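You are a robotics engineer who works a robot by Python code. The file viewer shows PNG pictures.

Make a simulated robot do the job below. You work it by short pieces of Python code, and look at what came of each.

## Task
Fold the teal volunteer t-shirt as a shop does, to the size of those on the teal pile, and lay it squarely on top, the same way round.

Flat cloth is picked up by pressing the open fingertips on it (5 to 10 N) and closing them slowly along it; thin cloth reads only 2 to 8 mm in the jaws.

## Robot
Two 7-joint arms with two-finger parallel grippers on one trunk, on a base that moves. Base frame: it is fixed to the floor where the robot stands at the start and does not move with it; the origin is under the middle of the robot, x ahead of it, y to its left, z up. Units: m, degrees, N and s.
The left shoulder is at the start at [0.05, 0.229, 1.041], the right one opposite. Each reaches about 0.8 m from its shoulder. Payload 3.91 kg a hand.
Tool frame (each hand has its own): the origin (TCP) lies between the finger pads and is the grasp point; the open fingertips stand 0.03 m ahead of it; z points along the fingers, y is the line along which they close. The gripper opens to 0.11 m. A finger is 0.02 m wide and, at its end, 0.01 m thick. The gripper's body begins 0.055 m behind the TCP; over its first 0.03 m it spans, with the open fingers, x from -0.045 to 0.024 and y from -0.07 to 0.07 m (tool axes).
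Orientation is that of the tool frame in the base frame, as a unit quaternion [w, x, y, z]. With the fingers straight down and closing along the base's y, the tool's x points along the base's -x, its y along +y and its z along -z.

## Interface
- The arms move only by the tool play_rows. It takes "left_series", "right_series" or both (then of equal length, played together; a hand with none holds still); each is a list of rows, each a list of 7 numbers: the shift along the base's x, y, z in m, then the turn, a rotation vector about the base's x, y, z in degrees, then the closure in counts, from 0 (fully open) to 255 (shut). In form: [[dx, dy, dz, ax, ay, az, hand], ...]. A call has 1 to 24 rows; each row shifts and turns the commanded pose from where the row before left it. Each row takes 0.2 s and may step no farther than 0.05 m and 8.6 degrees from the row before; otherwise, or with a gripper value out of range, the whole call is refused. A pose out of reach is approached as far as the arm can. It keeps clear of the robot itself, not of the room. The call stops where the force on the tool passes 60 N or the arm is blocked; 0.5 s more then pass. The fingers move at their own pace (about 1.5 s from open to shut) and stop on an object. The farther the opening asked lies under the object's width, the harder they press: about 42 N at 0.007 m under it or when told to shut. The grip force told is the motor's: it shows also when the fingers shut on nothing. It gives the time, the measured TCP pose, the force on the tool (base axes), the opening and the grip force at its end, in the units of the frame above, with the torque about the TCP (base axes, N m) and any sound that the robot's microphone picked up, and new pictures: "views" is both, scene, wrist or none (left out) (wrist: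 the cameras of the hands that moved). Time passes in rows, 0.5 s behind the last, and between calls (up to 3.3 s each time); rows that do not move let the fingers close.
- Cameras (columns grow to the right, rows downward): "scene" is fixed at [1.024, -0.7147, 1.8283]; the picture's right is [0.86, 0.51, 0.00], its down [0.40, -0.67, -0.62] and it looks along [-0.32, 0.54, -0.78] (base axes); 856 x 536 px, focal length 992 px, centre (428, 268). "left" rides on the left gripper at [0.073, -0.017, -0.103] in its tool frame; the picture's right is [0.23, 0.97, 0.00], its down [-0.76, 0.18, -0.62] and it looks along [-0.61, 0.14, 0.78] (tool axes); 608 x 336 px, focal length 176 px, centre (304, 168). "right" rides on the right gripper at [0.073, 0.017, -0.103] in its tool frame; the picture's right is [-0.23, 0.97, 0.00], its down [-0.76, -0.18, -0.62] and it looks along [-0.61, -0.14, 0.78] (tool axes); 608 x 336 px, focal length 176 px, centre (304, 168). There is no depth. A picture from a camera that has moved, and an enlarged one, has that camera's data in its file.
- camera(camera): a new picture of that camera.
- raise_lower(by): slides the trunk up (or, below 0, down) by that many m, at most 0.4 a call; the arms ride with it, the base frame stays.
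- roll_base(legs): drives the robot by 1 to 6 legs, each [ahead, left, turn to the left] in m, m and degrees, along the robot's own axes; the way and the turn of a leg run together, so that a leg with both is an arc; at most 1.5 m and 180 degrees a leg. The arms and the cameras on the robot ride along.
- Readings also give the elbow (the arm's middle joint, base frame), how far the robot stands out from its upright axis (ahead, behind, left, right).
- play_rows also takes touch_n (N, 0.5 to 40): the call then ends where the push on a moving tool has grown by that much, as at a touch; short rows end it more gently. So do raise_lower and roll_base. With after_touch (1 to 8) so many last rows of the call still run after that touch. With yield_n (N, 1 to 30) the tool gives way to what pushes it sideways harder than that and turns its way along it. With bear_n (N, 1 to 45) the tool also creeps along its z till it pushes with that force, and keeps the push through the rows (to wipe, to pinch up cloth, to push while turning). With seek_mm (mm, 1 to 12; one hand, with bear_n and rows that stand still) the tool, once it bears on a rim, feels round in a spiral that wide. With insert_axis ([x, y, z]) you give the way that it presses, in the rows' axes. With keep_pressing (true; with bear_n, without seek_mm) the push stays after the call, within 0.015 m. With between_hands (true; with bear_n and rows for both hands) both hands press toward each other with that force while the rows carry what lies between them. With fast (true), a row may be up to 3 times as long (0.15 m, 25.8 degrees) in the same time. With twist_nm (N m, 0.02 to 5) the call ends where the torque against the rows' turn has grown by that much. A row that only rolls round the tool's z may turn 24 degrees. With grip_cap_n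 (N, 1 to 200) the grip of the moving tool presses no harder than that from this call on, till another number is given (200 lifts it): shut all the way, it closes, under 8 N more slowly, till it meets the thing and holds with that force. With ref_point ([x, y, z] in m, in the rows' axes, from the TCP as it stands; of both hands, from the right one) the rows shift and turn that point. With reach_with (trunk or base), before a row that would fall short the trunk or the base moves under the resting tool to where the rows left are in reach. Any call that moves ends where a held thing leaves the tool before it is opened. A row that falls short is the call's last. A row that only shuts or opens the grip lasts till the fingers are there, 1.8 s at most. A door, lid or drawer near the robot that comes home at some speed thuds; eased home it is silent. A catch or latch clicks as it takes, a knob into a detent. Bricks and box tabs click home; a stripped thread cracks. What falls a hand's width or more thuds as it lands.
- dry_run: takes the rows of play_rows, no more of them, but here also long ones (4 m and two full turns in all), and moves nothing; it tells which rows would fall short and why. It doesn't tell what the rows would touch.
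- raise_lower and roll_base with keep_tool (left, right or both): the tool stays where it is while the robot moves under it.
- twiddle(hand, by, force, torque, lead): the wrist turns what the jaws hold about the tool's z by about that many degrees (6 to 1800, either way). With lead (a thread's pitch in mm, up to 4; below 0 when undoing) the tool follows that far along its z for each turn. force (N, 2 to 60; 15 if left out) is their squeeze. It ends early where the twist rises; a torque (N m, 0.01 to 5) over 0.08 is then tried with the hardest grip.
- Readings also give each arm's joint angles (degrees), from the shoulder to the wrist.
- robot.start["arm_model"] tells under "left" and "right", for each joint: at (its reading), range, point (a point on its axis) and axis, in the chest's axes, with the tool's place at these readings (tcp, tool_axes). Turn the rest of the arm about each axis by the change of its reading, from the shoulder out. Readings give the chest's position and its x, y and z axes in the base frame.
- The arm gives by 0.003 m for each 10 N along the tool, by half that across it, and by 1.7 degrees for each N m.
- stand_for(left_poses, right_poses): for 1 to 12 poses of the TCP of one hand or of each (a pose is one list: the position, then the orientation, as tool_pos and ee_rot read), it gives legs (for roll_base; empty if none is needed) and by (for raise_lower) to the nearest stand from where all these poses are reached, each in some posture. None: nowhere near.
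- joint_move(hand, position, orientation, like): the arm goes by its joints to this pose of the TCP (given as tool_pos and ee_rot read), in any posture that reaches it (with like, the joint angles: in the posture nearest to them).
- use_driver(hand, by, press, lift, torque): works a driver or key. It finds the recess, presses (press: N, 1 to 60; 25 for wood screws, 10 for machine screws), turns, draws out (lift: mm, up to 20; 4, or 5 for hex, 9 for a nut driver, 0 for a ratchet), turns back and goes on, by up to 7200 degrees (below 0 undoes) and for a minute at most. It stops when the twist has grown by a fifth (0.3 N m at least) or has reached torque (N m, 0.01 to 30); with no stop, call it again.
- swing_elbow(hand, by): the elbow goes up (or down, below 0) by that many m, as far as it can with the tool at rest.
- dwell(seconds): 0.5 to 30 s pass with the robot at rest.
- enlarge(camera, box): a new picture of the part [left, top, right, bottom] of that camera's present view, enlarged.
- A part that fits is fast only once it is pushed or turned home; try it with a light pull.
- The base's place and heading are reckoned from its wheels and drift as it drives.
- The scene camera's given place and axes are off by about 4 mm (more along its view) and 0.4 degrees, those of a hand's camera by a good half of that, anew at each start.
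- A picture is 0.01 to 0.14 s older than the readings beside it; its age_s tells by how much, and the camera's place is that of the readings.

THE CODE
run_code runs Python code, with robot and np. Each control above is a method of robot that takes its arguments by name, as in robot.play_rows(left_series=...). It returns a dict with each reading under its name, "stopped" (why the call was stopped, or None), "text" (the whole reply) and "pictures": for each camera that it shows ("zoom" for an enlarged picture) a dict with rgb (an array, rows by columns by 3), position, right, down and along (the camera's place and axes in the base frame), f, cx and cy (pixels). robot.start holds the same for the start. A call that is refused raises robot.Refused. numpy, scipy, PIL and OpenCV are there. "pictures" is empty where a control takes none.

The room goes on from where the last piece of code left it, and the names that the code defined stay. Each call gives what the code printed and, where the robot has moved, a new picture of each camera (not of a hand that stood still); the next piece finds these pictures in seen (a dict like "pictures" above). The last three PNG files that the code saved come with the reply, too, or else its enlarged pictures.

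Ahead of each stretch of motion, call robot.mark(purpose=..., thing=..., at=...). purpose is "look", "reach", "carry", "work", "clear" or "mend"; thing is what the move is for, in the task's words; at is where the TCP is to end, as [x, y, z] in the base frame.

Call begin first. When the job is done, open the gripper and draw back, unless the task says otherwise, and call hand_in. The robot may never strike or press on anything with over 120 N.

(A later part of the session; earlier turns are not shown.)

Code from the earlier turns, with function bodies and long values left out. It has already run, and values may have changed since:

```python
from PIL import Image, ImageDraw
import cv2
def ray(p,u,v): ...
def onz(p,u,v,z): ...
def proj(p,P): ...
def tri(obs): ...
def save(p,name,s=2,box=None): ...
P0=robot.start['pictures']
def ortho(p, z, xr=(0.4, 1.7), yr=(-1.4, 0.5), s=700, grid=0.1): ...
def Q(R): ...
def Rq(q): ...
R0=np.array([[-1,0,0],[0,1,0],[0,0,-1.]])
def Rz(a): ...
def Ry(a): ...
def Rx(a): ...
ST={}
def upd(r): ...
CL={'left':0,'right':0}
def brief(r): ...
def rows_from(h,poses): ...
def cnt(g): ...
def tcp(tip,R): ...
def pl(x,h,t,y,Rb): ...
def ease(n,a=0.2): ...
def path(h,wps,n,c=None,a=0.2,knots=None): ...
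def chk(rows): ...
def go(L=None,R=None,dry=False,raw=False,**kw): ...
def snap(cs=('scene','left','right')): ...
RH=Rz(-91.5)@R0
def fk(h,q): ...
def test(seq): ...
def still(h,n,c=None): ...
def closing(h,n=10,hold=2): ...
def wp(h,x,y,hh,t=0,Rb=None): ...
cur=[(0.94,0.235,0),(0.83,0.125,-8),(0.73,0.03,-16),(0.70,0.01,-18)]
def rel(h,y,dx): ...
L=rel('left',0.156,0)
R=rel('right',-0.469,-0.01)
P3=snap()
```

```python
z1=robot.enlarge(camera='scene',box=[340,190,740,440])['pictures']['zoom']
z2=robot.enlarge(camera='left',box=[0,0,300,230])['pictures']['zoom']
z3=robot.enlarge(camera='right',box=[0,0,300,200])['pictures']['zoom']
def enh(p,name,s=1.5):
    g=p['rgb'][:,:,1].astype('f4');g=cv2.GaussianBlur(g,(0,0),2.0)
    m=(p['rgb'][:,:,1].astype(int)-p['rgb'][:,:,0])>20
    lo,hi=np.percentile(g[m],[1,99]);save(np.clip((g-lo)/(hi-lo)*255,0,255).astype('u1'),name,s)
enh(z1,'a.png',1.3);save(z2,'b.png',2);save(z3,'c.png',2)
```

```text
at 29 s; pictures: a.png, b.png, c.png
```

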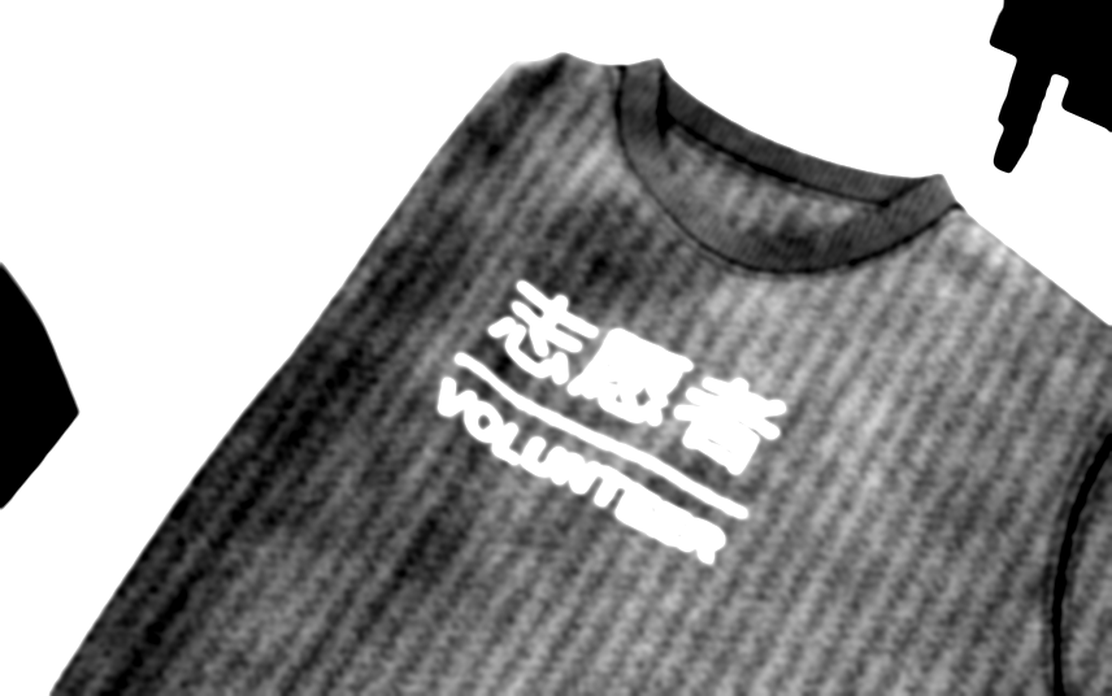

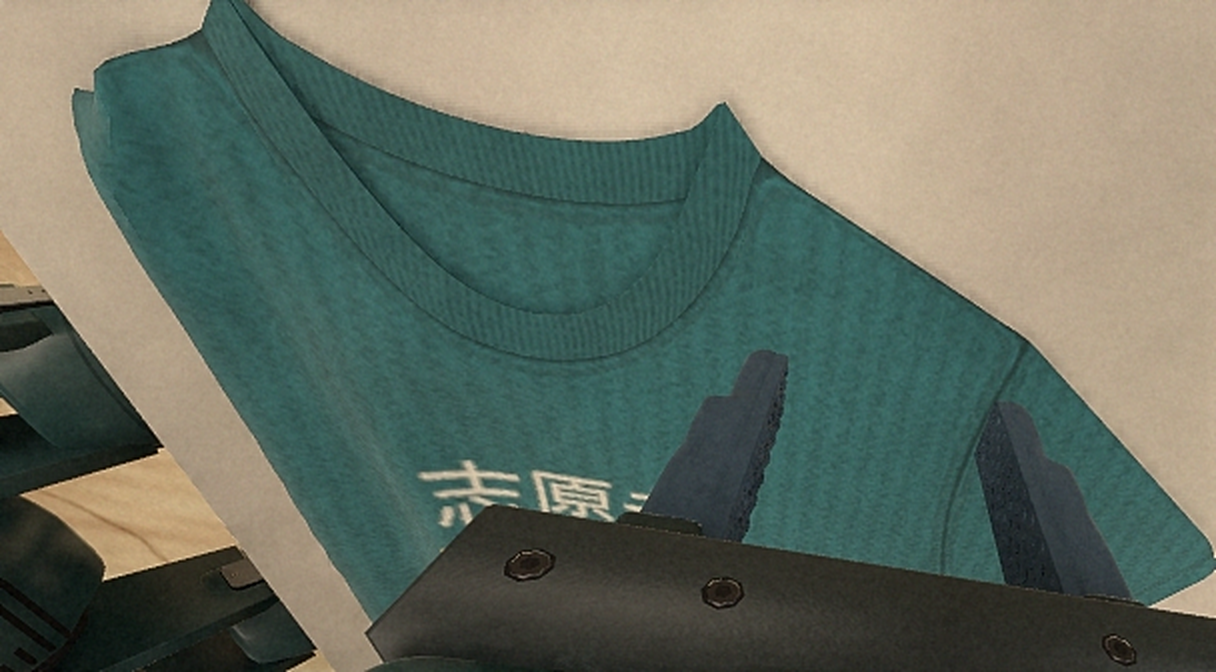

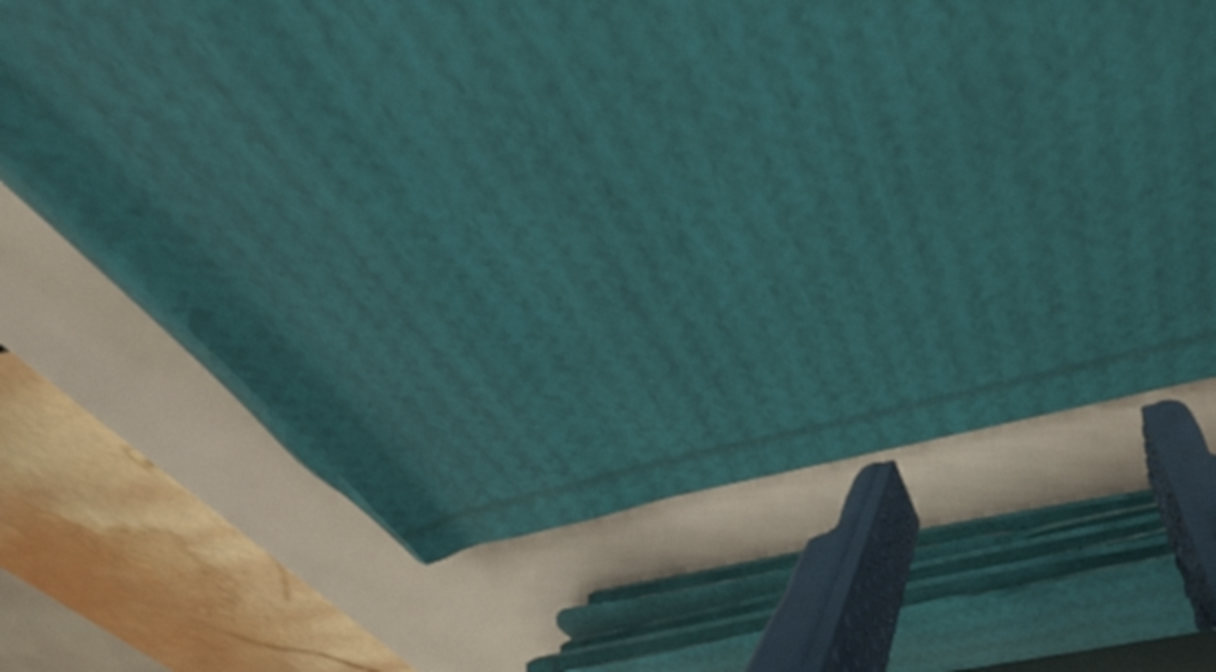

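```python
robot.mark(purpose='reach',thing='teal volunteer t-shirt, far fold line at shoulder and hem',at=[0.964,0.152,0.815])
L=path('left',[([0.964,0.152,0.822],RH)],5,a=0.35);R=path('right',[([0.942,-0.470,0.818],RH)],5,a=0.35)
r=go(L,R)
r=go(still('left',6),still('right',6),raw=True,bear_n=7,keep_pressing=True)
ok=min(r['left_wrist_force'][2],r['right_wrist_force'][2])>5
if ok:
    robot.mark(purpose='work',thing='teal volunteer t-shirt, pinch the far fold line',at=[0.938,0.152,0.815])
    def closing2(h,d,n=14,hold=2):
        return [[d[0]/n,d[1]/n,0,0,0,0,int(round(c))] for c in np.linspace(CL[h],255,n+1)[1:]]+[[0,0,0,0,0,0,255]]*hold
    r=go(closing2('left',(-0.026,0.0007)),closing2('right',(-0.026,0.0007)),raw=True,bear_n=7)
    P4=snap(('scene',));ortho(P4['scene'],0.787,(0.58,1.25),(-0.45,0.3),1400,0.05).save('c.png')
```

```text
t 30.9 stopped None
left [0.964, 0.1522, 0.8223] z [-0.  0. -1.] x [0.02 1.   0.  ] F [-0.1, -0.2, 0.1] gap 0.0587 grip 0.0 q [80.9, 41.1, -103.3, 63.3, 92.5, -69.8, -68.5] elb [0.6969, 0.242, 1.115]
right [0.9421, -0.4695, 0.8179] z [ 0. -0. -1.] x [ 0.03  1.   -0.  ] F [-0.1, 0.0, 0.1] gap 0.0592 grip 0.1 q [82.5, 41.9, -106.6, 72.8, -89.2, 67.6, -56.8] elb [0.694, -0.5969, 1.121]
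   left joints allow a turn about the tool's z of: [100.0, -240.0]
   right joints allow a turn about the tool's z of: [230.0, -110.0]
   robot x, y, heading: [0.4061, -0.1752, 0.1]
   chest position: [0.4036, -0.1753, 1.1586]
t 32.2 stopped None
left [0.9647, 0.1518, 0.8166] z [ 0. -0. -1.] x [0.02 1.   0.  ] F [-1.6, 0.3, 7.2] gap 0.0586 grip 0.0 q [80.0, 40.6, -103.0, 62.3, 92.3, -69.1, -68.9] elb [0.6979, 0.24, 1.1109]
right [0.9422, -0.47, 0.8111] z [ 0. -0. -1.] x [0.03 1.   0.  ] F [-0.5, -0.4, 7.0] gap 0.0592 grip 0.3 q [81.6, 41.3, -106.5, 71.5, -89.2, 66.9, -57.3] elb [0.6951, -0.5949, 1.1171]
   left joints allow a turn about the tool's z of: [100.0, -240.0]
   right joints allow a turn about the tool's z of: [230.0, -110.0]
   robot x, y, heading: [0.4061, -0.1753, 0.1]
   chest position: [0.4023, -0.1754, 1.1587]
t 35.6 stopped None
left [0.9392, 0.153, 0.8163] z [-0. -0. -1.] x [ 0.02  1.   -0.  ] F [0.4, -1.7, 8.4] gap 0.0037 grip 42.0 q [80.2, 45.5, -103.3, 71.3, 90.1, -68.6, -64.5] elb [0.6811, 0.261, 1.1152]
right [0.9171, -0.468, 0.8111] z [ 0.01 -0.   -1.  ] x [0.02 1.   0.  ] F [1.8, 0.5, 6.5] gap 0.0043 grip 12.6 q [82.1, 45.4, -107.4, 80.0, -92.0, 66.1, -52.7] elb [0.681, -0.6119, 1.121]
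   left joints allow a turn about the tool's z of: [100.0, -230.0]
   right joints allow a turn about the tool's z of: [220.0, -110.0]
   robot x, y, heading: [0.4061, -0.1752, 0.1]
   chest position: [0.4027, -0.1754, 1.1586]
at 36 s; pictures: scene, right, left, c.png
```

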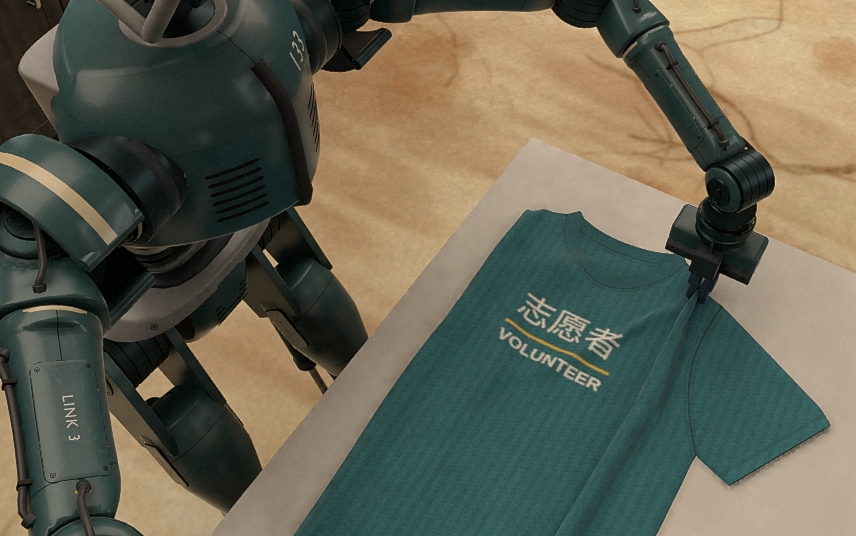

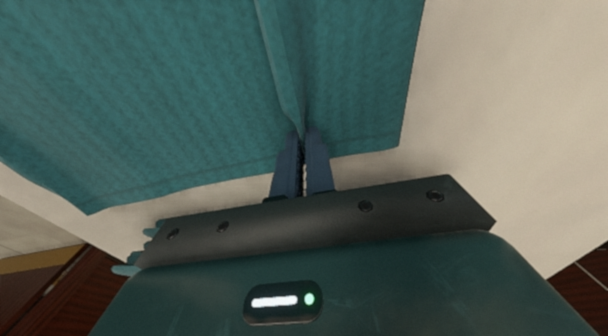

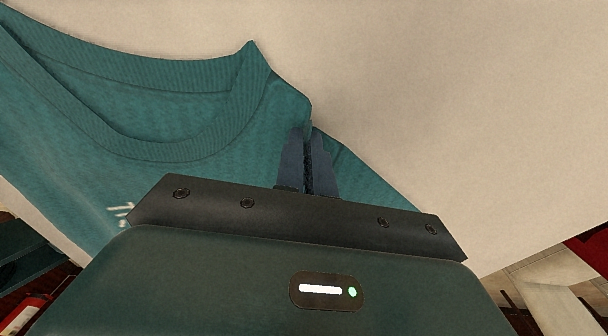

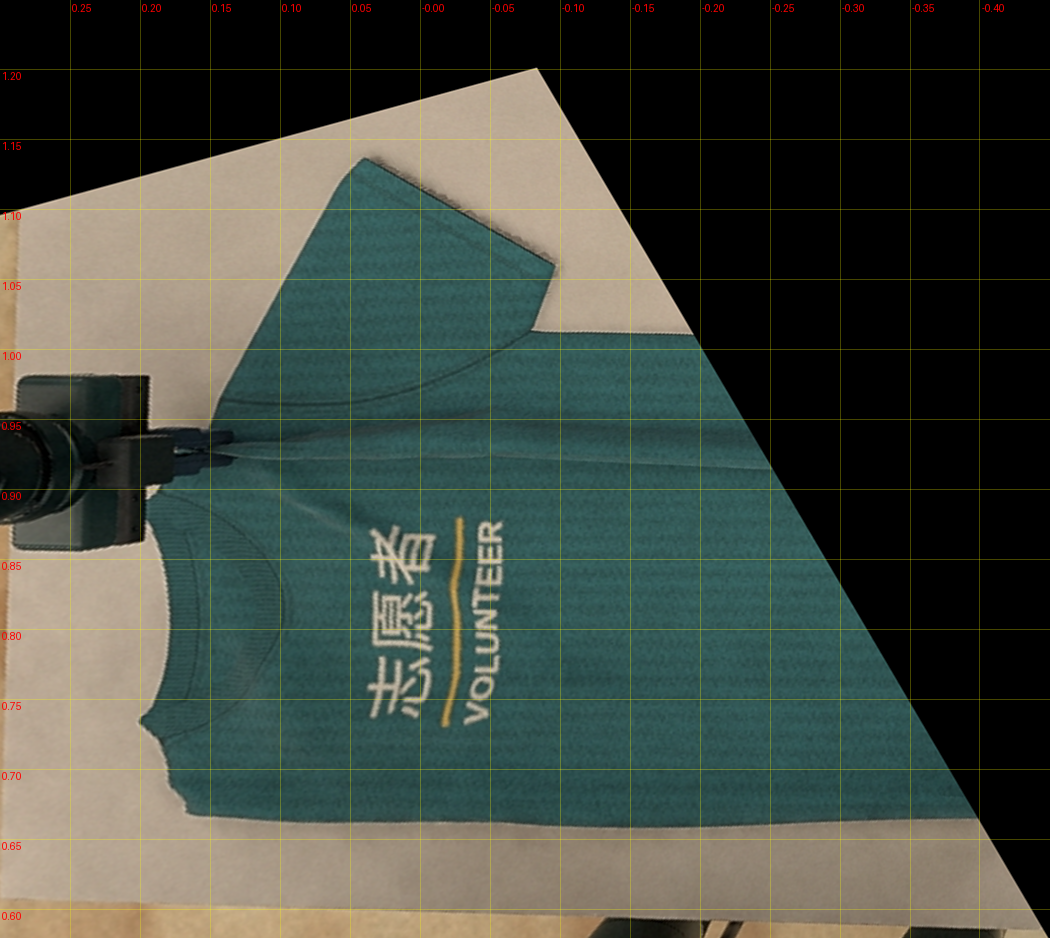

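```python
cur=[(0.932,0.04),(0.885,0.125),(0.80,0.205),(0.70,0.24)]
L=path('left',[wp('left',x,0.155+(0.939-x)*0.03,hh) for x,hh in cur],17);R=path('right',[wp('right',x-0.018,-0.469+(0.939-x)*0.03,hh) for x,hh in cur],17)
go(L,R,dry=True)
robot.mark(purpose='work',thing='teal volunteer t-shirt, fold the far side under',at=list(map(float,L[-1][0])))
r=go(L,R)
```

```text
[(np.float64(0.027), np.float64(0.2)), (np.float64(0.028), np.float64(0.2))] every row is in reach
t 39.5 stopped None
left [0.6986, 0.1627, 1.051] z [-0. -0. -1.] x [ 0.03  1.   -0.  ] F [-0.3, -1.7, -0.6] gap 0.0037 grip 41.9 q [109.2, 87.5, -90.8, 132.8, 103.6, -102.9, -44.6] elb [0.4859, 0.3619, 1.17]
right [0.6809, -0.4624, 1.0477] z [-0.01  0.01 -1.  ] x [0.03 1.   0.01] F [-0.1, 1.3, -0.3] gap 0.0042 grip 12.8 q [113.2, 81.2, -94.5, 139.3, -72.9, 99.1, -29.2] elb [0.5152, -0.708, 1.1839]
   left joints allow a turn about the tool's z of: [120.0, -210.0]
   right joints allow a turn about the tool's z of: [200.0, -140.0]
   robot x, y, heading: [0.4061, -0.1753, 0.1]
   chest position: [0.4037, -0.1754, 1.1591]
at 39 s; pictures: scene, right, left
```

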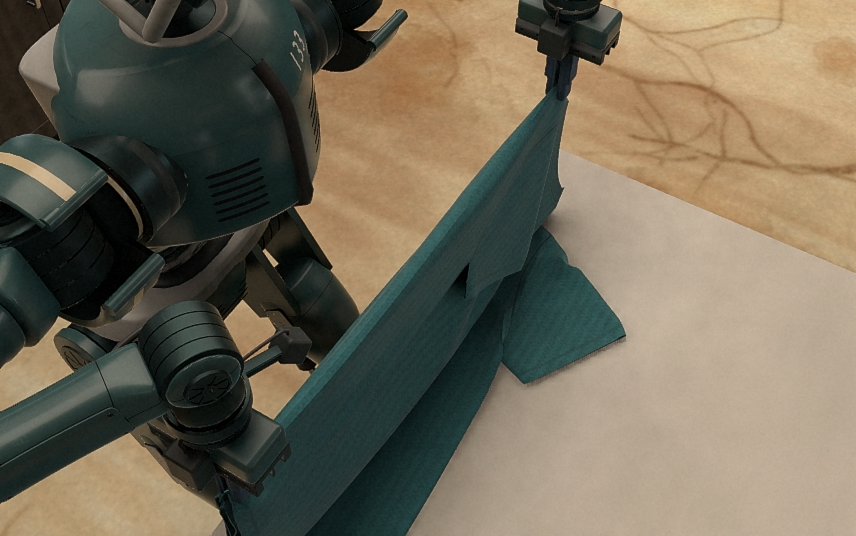

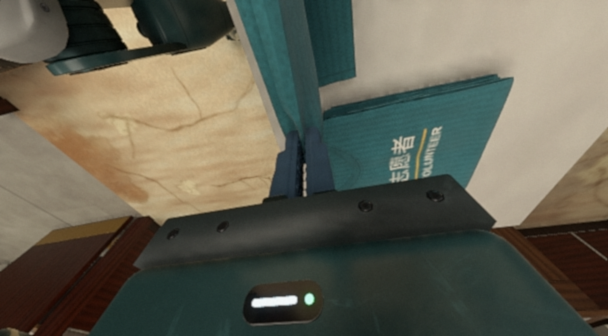

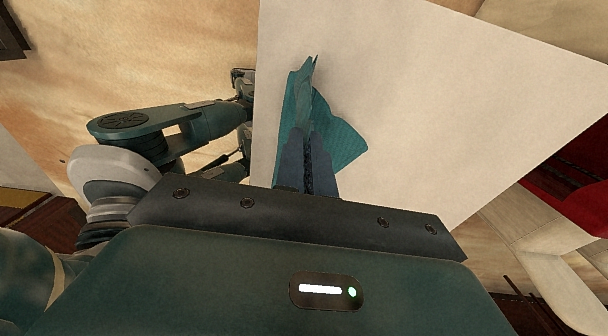

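```python
P5=snap()
z1=robot.enlarge(camera='scene',box=[380,150,700,420])['pictures']['zoom']
ortho(P5['scene'],0.787,(0.58,1.0),(-0.45,0.3),1400,0.05).save('a.png')
save(z1,'b.png',1.5)
z3=robot.enlarge(camera='right',box=[200,0,540,200])['pictures']['zoom']
ortho(z3,0.784,(0.55,1.1),(-0.85,-0.35),1400,0.05).save('c.png')
```

```text
at 41 s; pictures: a.png, b.png, c.png
```

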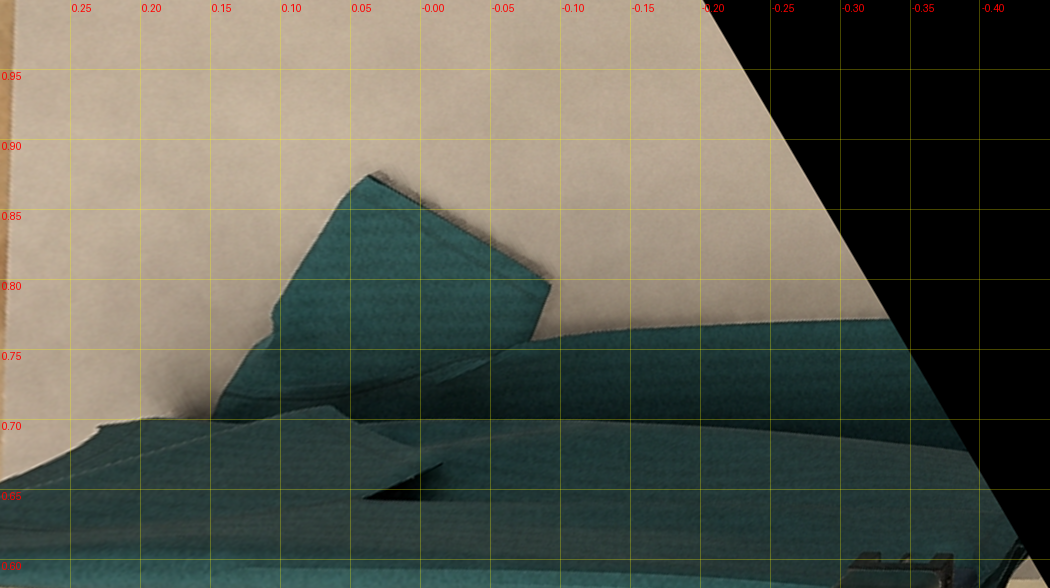

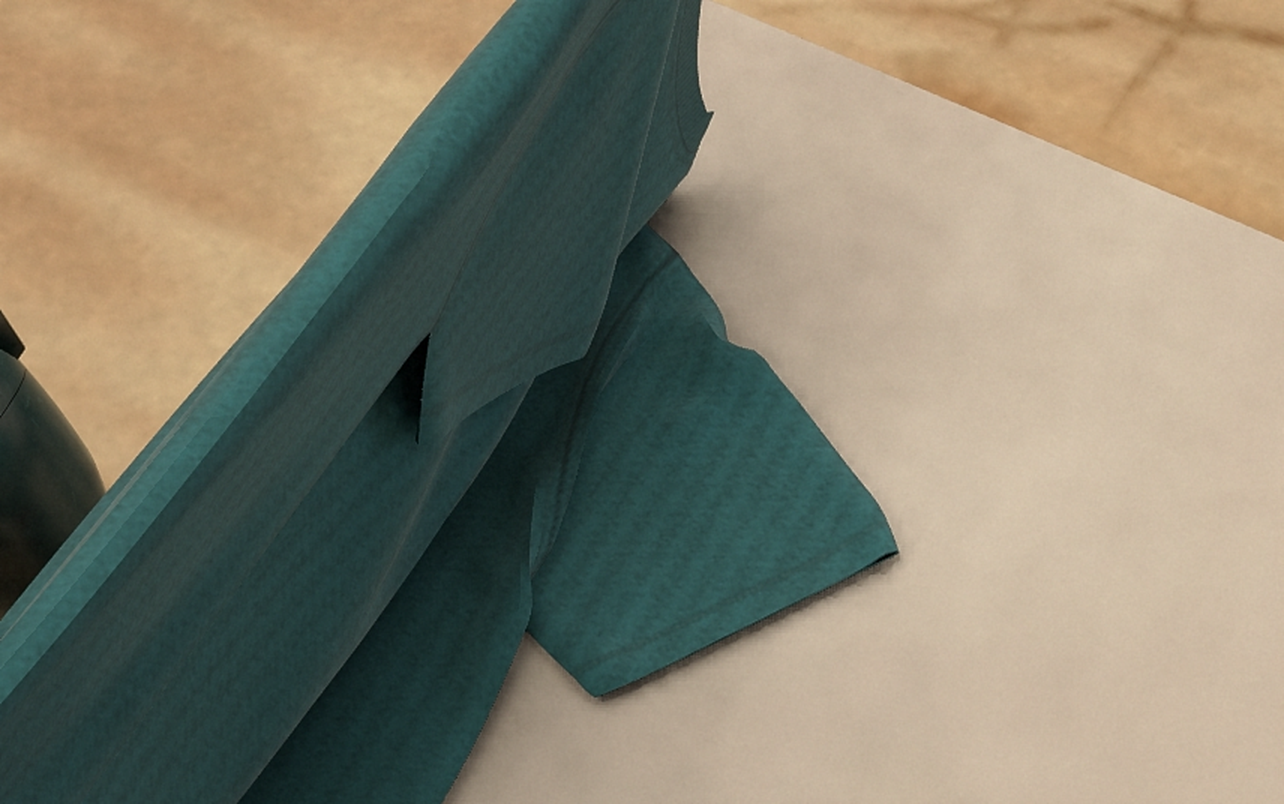

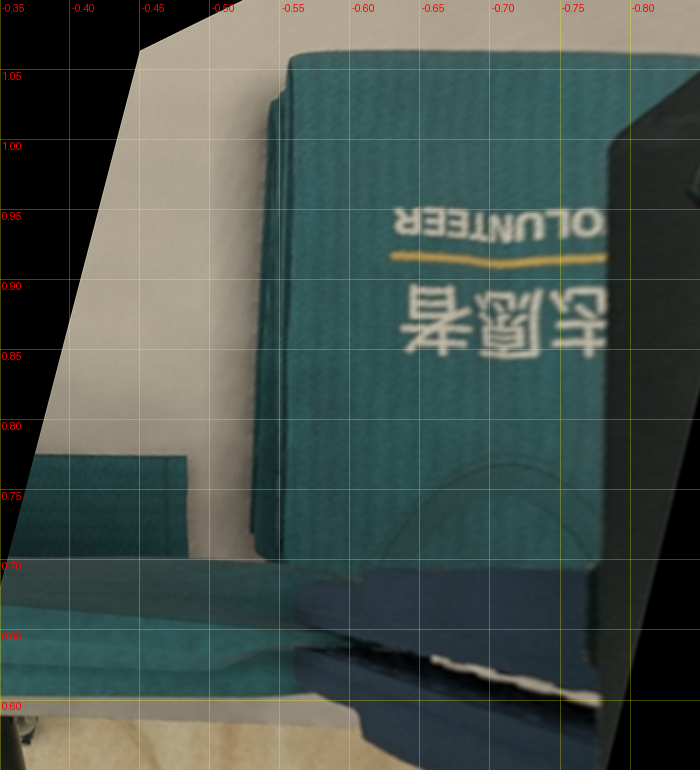

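```python
cur=[(0.712,0.215,0),(0.83,0.115,8),(0.915,0.036,15),(0.94,0.013,17)]
L=path('left',[wp('left',x,0.155+(0.939-x)*0.03,hh,t) for x,hh,t in cur],20);R=path('right',[wp('right',x-0.018,-0.469+(0.939-x)*0.03,hh,t) for x,hh,t in cur],20)
go(L,R,dry=True)
robot.mark(purpose='work',thing='teal volunteer t-shirt, fold the far side under',at=list(map(float,L[-1][0])))
r=go(L,R)
P6=snap()
ortho(P6['scene'],0.795,(0.58,1.05),(-0.45,0.3),1400,0.05).save('a.png')
ortho(P6['right'],0.79,(0.58,1.05),(-0.6,-0.25),1400,0.05).save('b.png')
```

```text
[(np.float64(0.021), np.float64(1.2)), (np.float64(0.022), np.float64(1.2))] every row is in reach
t 44.8 stopped None
left [0.9494, 0.155, 0.827] z [-0.29  0.   -0.96] x [ 0.03  1.   -0.01] F [-0.4, -0.8, -0.3] gap 0.0037 grip 41.8 q [79.0, 31.6, -101.4, 44.5, 99.5, -87.7, -79.5] elb [0.723, 0.1991, 1.103]
right [0.9304, -0.4684, 0.8224] z [-0.29 -0.01 -0.96] x [ 0.02  1.   -0.02] F [-0.3, 0.7, -0.1] gap 0.0042 grip 12.5 q [80.6, 33.0, -105.0, 55.8, -79.1, 84.7, -66.9] elb [0.719, -0.5571, 1.1101]
   left joints allow a turn about the tool's z of: [90.0, -250.0]
   right joints allow a turn about the tool's z of: [240.0, -100.0]
   robot x, y, heading: [0.4061, -0.1753, 0.1]
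   chest position: [0.4036, -0.1754, 1.1593]
at 45 s; pictures: scene, right, left, a.png, b.png
```

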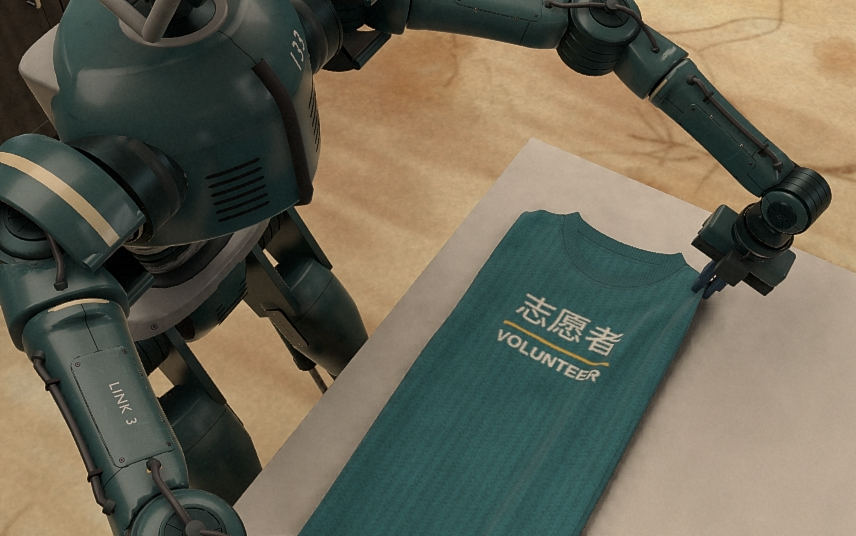

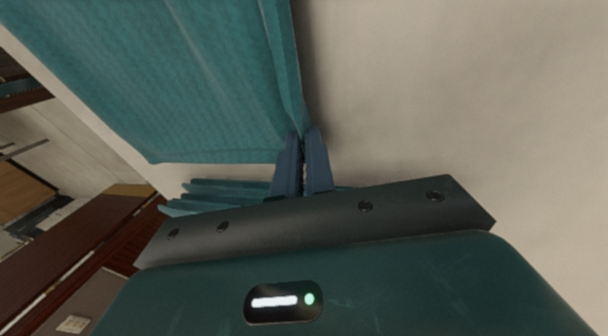

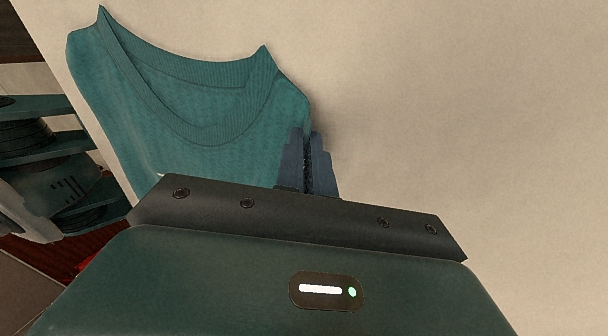

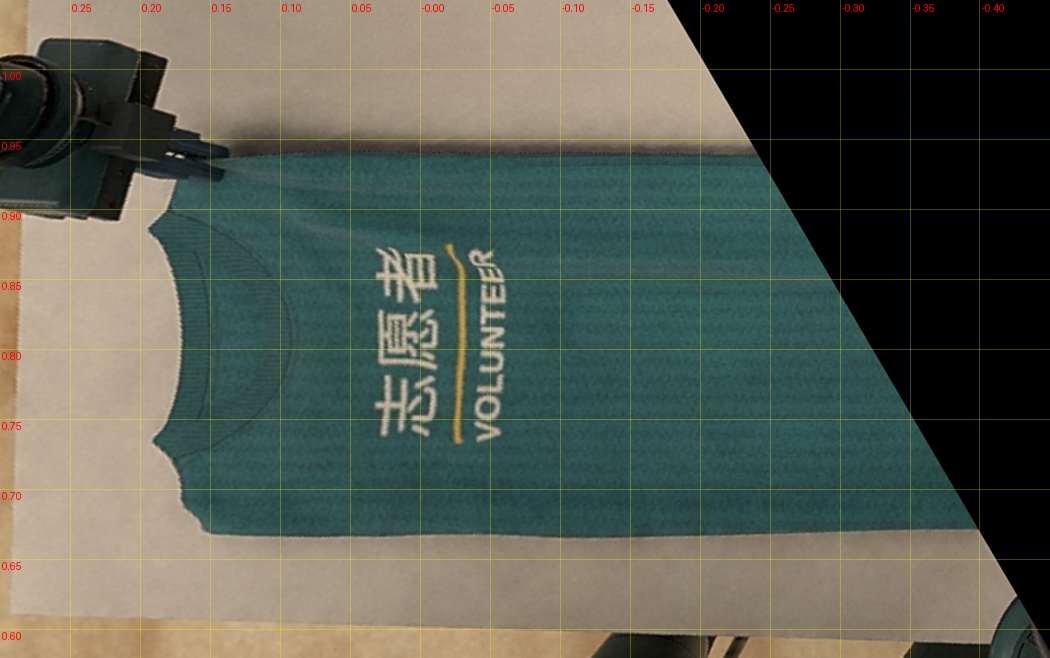

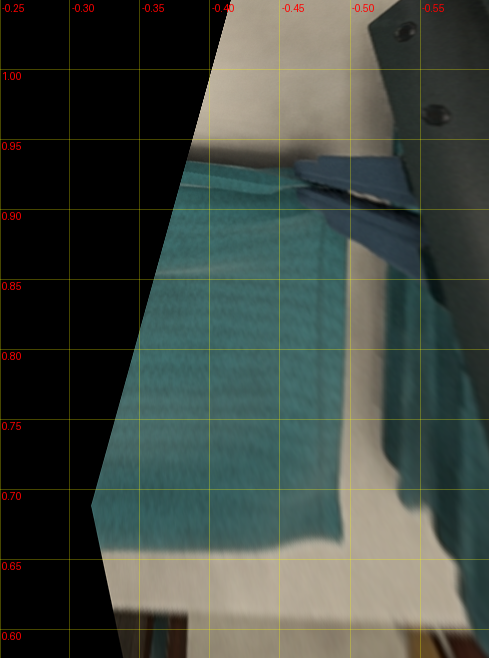

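```python
def pair(cx,cy,z,a,t=0,half=0.09):
    # a: turn from the grasp (0) to the pile heading (90)
    Rb=Rz(-181.5+a)@R0;R=Ry(t)@Rb;e=Rb[:,0]
    c=np.array([cx,cy,z]);return (tcp(c+half*e,R),R),(tcp(c-half*e,R),R)
seq=[(0.812,-0.164,0.89,0),(0.812,-0.164,0.79,0),(0.812,-0.164,1.0,0),(0.812,-0.164,1.15,0),(0.78,-0.17,1.19,30),(0.74,-0.175,1.2,60),(0.70,-0.175,1.2,90),(0.64,-0.175,1.18,90),(0.8,-0.175,1.02,90,5),(0.97,-0.175,0.85,90,15)]
Ls=[wp('left',0.94,0.155,0.07)+(0,)]+[pair(*s)[0]+(0,) for s in seq];Rs=[wp('right',0.92,-0.469,0.07)+(0,)]+[pair(*s)[1]+(0,) for s in seq]
go(Ls,Rs,dry=True)
for t in (0,15,25):
    a,b=pair(0.997,-0.68,0.85,90,t);a2,b2=pair(0.64,-0.68,1.18,90)
    print(t,robot.stand_for(left_poses=[list(a[0])+Q(a[1]),list(a2[0])+Q(a2[1])],right_poses=[list(b[0])+Q(b[1]),list(b2[0])+Q(b2[1])])['text'])
```

```text
[(np.float64(0.325), np.float64(90.0)), (np.float64(0.368), np.float64(90.0))] every row is in reach
0 legs: None
by: None
15 legs: None
by: None
25 legs: None
by: None
at 45 s; pictures: scene
```

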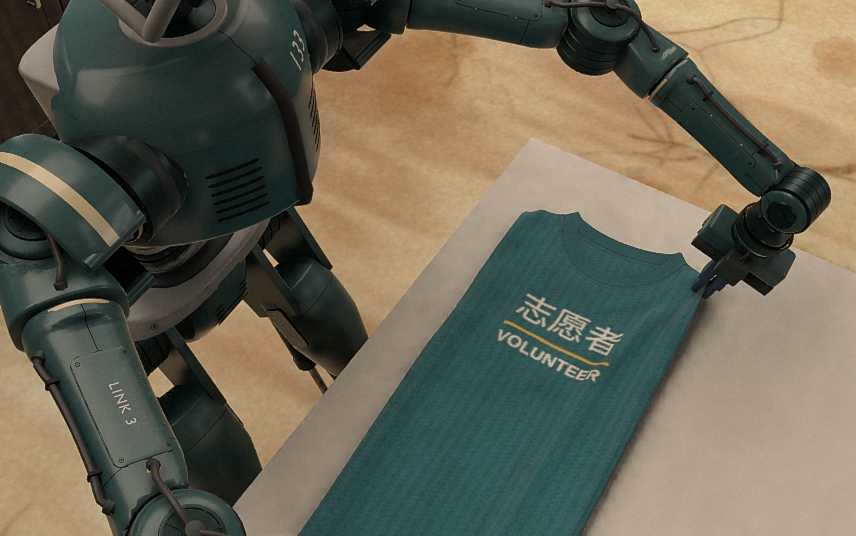

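```python
for x,z,t in ((0.9,0.85,0),(0.95,0.85,0),(0.997,0.85,0),(0.997,0.85,10),(0.997,0.85,15),(1.03,0.85,0),(0.66,1.18,0),(0.70,1.18,0)):
    a,b=pair(x,-0.68,z,90,t)
    print(x,z,t,robot.stand_for(left_poses=[list(a[0])+Q(a[1])],right_poses=[list(b[0])+Q(b[1])])['text'].replace('\n',' '))
for x in (0.997,1.03,1.06):
    a,b=pair(x,-0.175,0.85,90,0)
    print('here',x,robot.stand_for(left_poses=[list(a[0])+Q(a[1])],right_poses=[list(b[0])+Q(b[1])])['text'].replace('\n',' '))
ortho(P0['right'],0.0,(-0.6,1.4),(-2.4,0.4),450,0.2).save('a.png')
ortho(P5['right'],0.0,(-0.6,1.4),(-2.4,0.4),450,0.2).save('b.png')
```

```text
0.9 0.85 0 legs: [[0.0, -0.45, 0.0]] by: -0.3
0.95 0.85 0 legs: [[0.0, -0.45, 0.0]] by: -0.3
0.997 0.85 0 legs: None by: None
0.997 0.85 10 legs: [[1.125, -0.525, 0.0]] by: 0.0
0.997 0.85 15 legs: [[1.125, -0.525, 0.0]] by: -0.1
1.03 0.85 0 legs: [[1.125, -0.525, 0.0]] by: 0.0
0.66 1.18 0 legs: [[0.0, -0.225, 0.0], [0.0, 0.0, -15.0]] by: 0.0
0.7 1.18 0 legs: [[-0.075, -0.375, 0.0]] by: 0.0
here 0.997 legs: [] by: -0.1
here 1.03 legs: [[1.125, 0.0, 0.0]] by: 0.0
here 1.06 legs: [[1.125, 0.0, 0.0]] by: 0.0
at 45 s; pictures: scene, a.png, b.png
```

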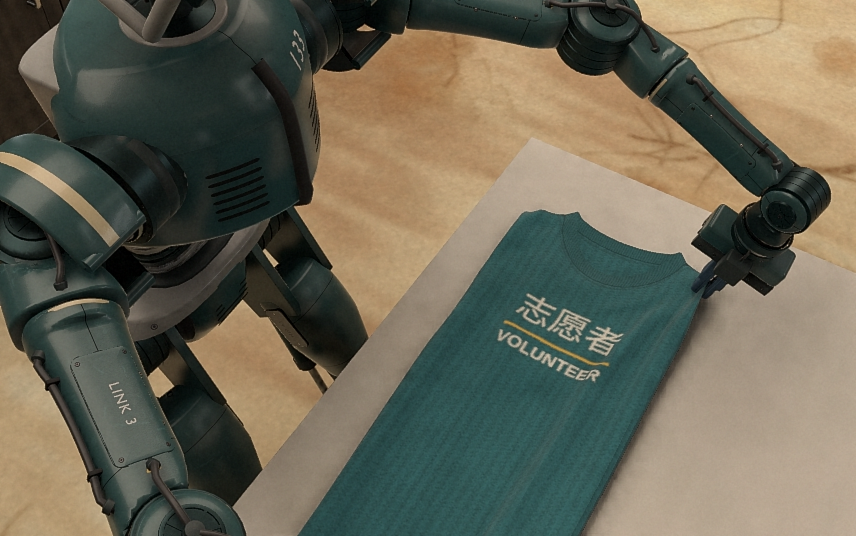

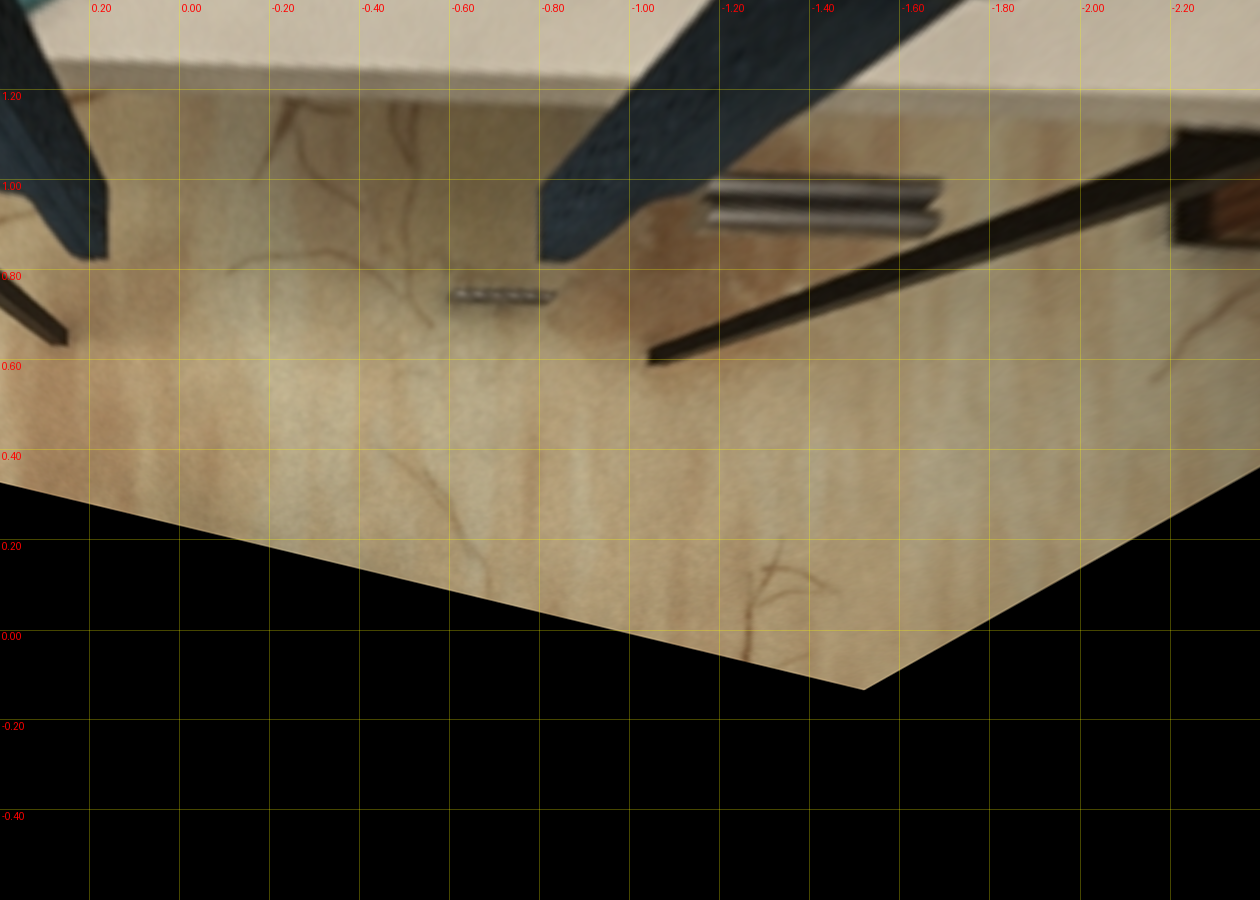

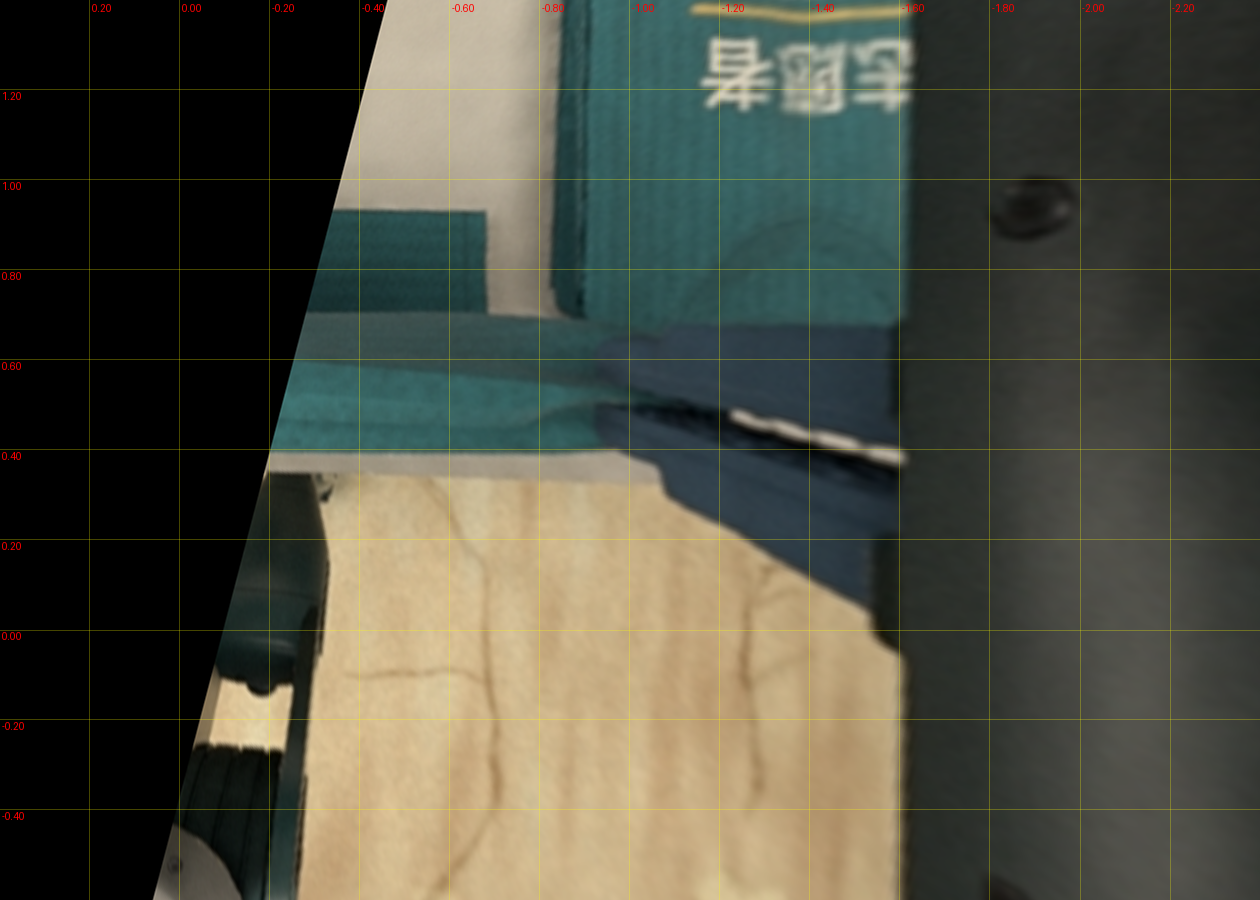

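```python
robot.mark(purpose='reach',thing='teal volunteer t-shirt, middle of the strip',at=[0.90,-0.164,0.82])
def rel2(h,wps,knots,n=19):
    p0=(ST[h]['p'],ST[h]['R'])
    out=[(p0[0]+[0,0,0.001],p0[1],215),(p0[0]+[0,0,0.003],p0[1],185),(p0[0]+[0,0,0.005],p0[1],170)]
    old=dict(ST[h]);oc=CL[h];ST[h]=dict(p=out[-1][0],R=p0[1]);CL[h]=170
    out+=path(h,wps,n,cnt(0.06),knots=knots,a=0.15)
    ST[h]=old;CL[h]=oc
    return out
a,b=pair(0.812,-0.164,0.895,0)
L=rel2('left',[wp('left',0.95,0.155,0.06,10),wp('left',0.94,0.09,0.11,2,Rz(-112)@R0),a],[0,0.16,0.36,1])
R=rel2('right',[wp('right',0.932,-0.469,0.06,10),wp('right',0.89,-0.42,0.11,2,Rz(-112)@R0),b],[0,0.16,0.36,1])
go(L,R,dry=True)
r=go(L,R)
P7=snap()
ortho(P7['scene'],0.795,(0.58,1.05),(-0.45,0.3),1400,0.05).save('a.png')
ortho(P7['left'],0.795,(0.58,1.05),(-0.6,0.3),1400,0.05).save('b.png')
ortho(P7['right'],0.792,(0.58,1.05),(-0.6,0.3),1400,0.05).save('c.png')
```

```text
[(np.float64(0.031), np.float64(6.8)), (np.float64(0.034), np.float64(6.8))] every row is in reach
t 50.1 stopped None
left [0.9018, -0.166, 0.9247] z [ 0.  0. -1.] x [ 1.   -0.03 -0.  ] F [-0.2, -0.2, -0.2] gap 0.0583 grip 0.0 q [90.5, 11.5, -98.9, 77.5, 92.3, -81.7, -115.8] elb [0.762, 0.096, 1.1581]
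right [0.7223, -0.1622, 0.9254] z [-0. -0. -1.] x [ 1.   -0.02  0.  ] F [0.0, -0.1, -0.2] gap 0.0598 grip 0.0 q [95.2, 12.5, -102.9, 114.3, -90.2, 77.3, 102.4] elb [0.7592, -0.4529, 1.182]
   left joints allow a turn about the tool's z of: [50.0, -290.0]
   right joints allow a turn about the tool's z of: [70.0, -270.0]
   robot x, y, heading: [0.4061, -0.1753, 0.1]
   chest position: [0.4036, -0.1752, 1.1585]
at 50 s; pictures: scene, right, left, a.png, b.png, c.png
```

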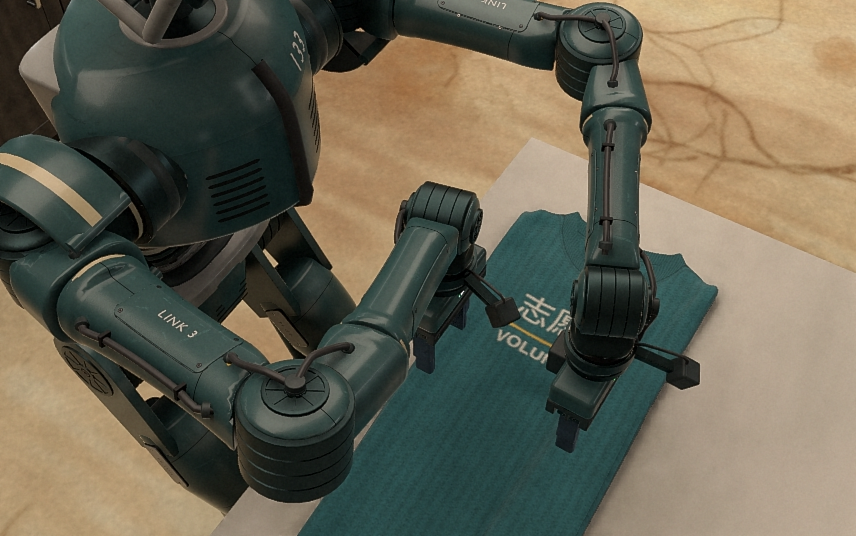

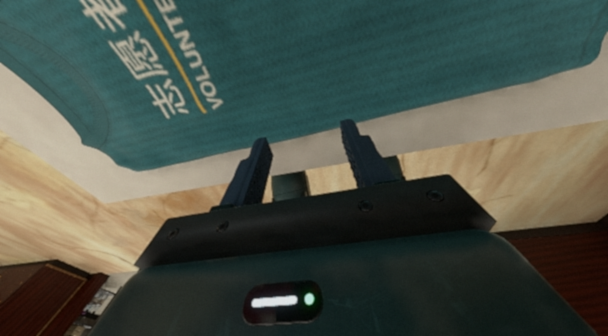

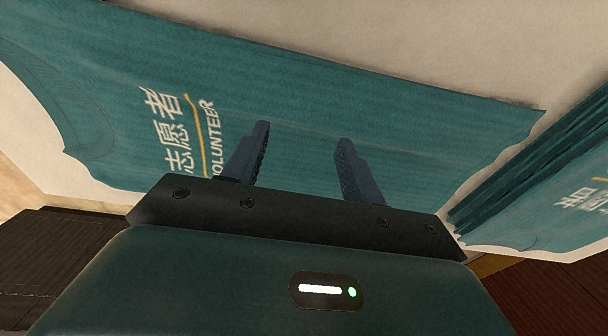

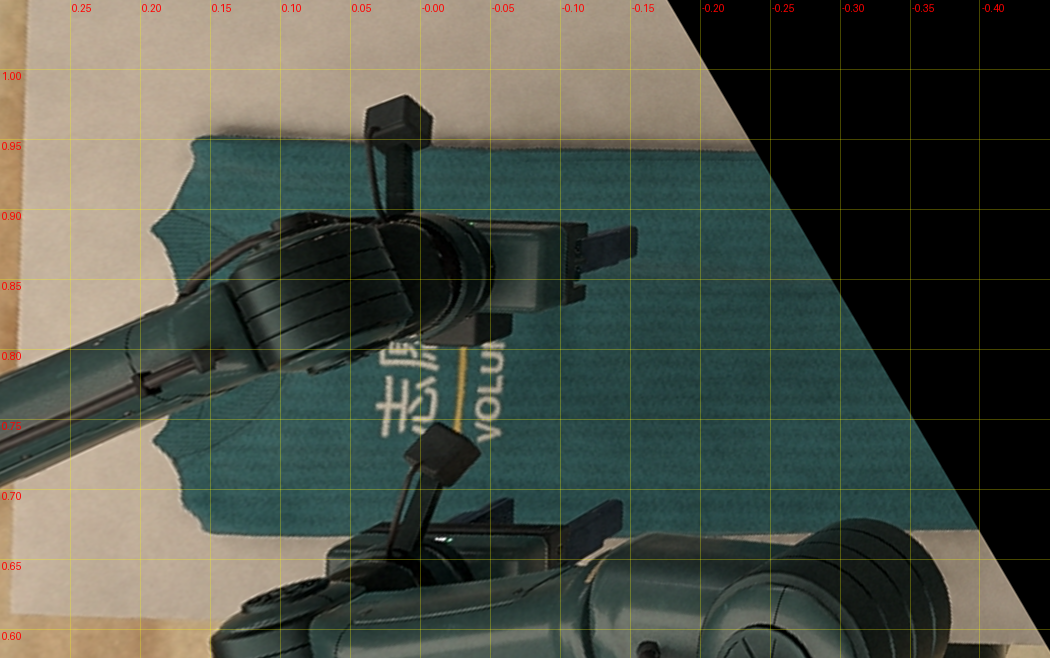

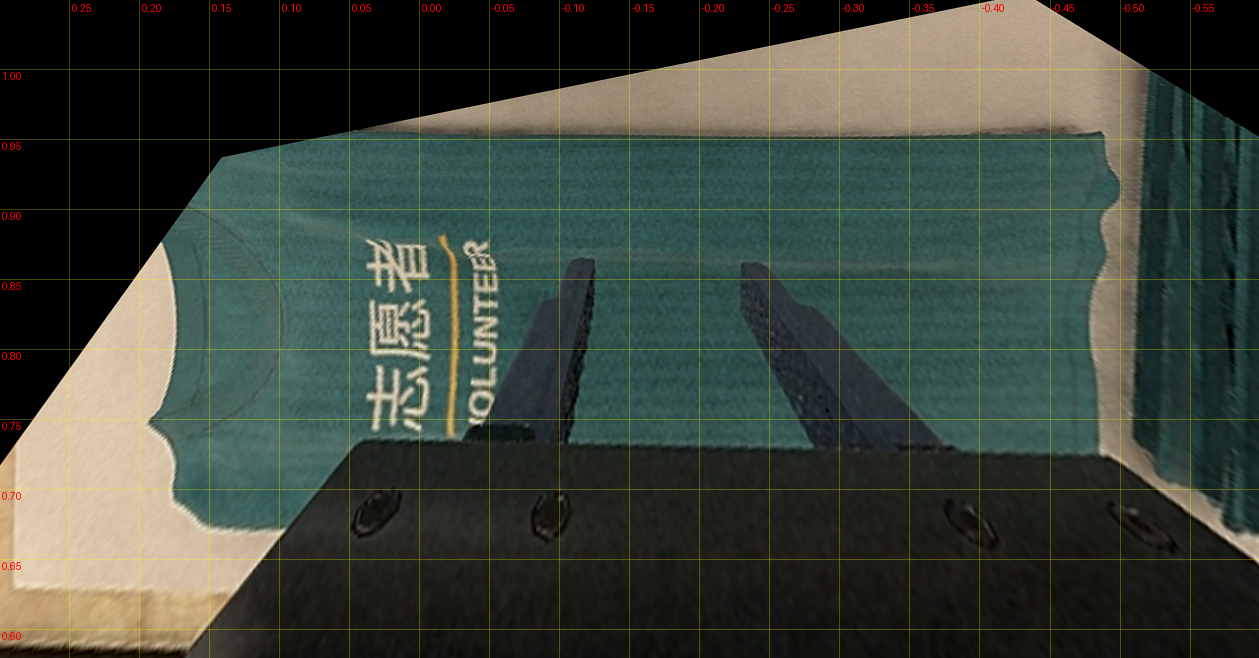

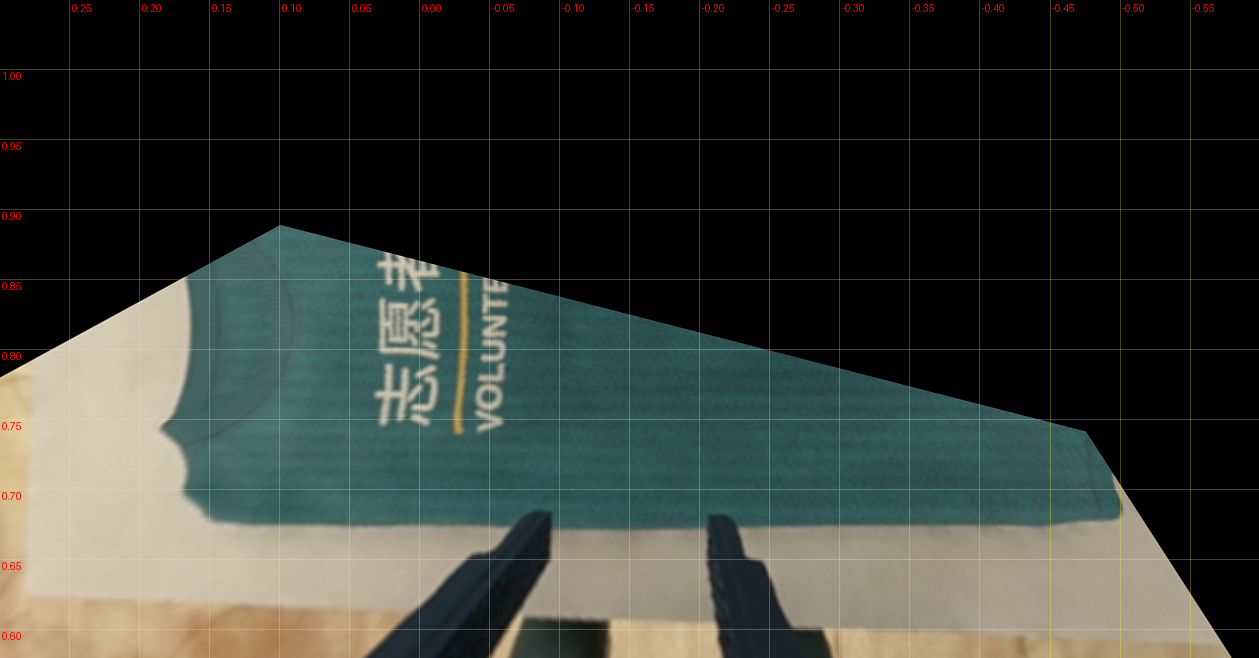

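```python
z2=robot.enlarge(camera='left',box=[400,70,608,250])['pictures']['zoom'];save(z2,'a.png',2)
z1=robot.enlarge(camera='scene',box=[390,290,650,470])['pictures']['zoom']
im=Image.fromarray(z1['rgb']).resize((1712,1072),Image.LANCZOS);d=ImageDraw.Draw(im)
for h in('left','right'):
    p,Rm=ST[h]['p'],ST[h]['R'];g=ST[h]['gap']/2
    for sy in(1,-1):
        pts=[tuple(2*proj(z1,p+Rm@np.array([sx*0.01,sy*(g+t),0.03]))) for sx,t in((1,0),(1,.01),(-1,.01),(-1,0),(1,0))]
        d.line(pts,fill=(255,0,0),width=1)
im.save('b.png')
z3=robot.enlarge(camera='left',box=[60,0,400,190])['pictures']['zoom'];save(z3,'c.png',2)
```

```text
at 50 s; pictures: a.png, b.png, c.png
```

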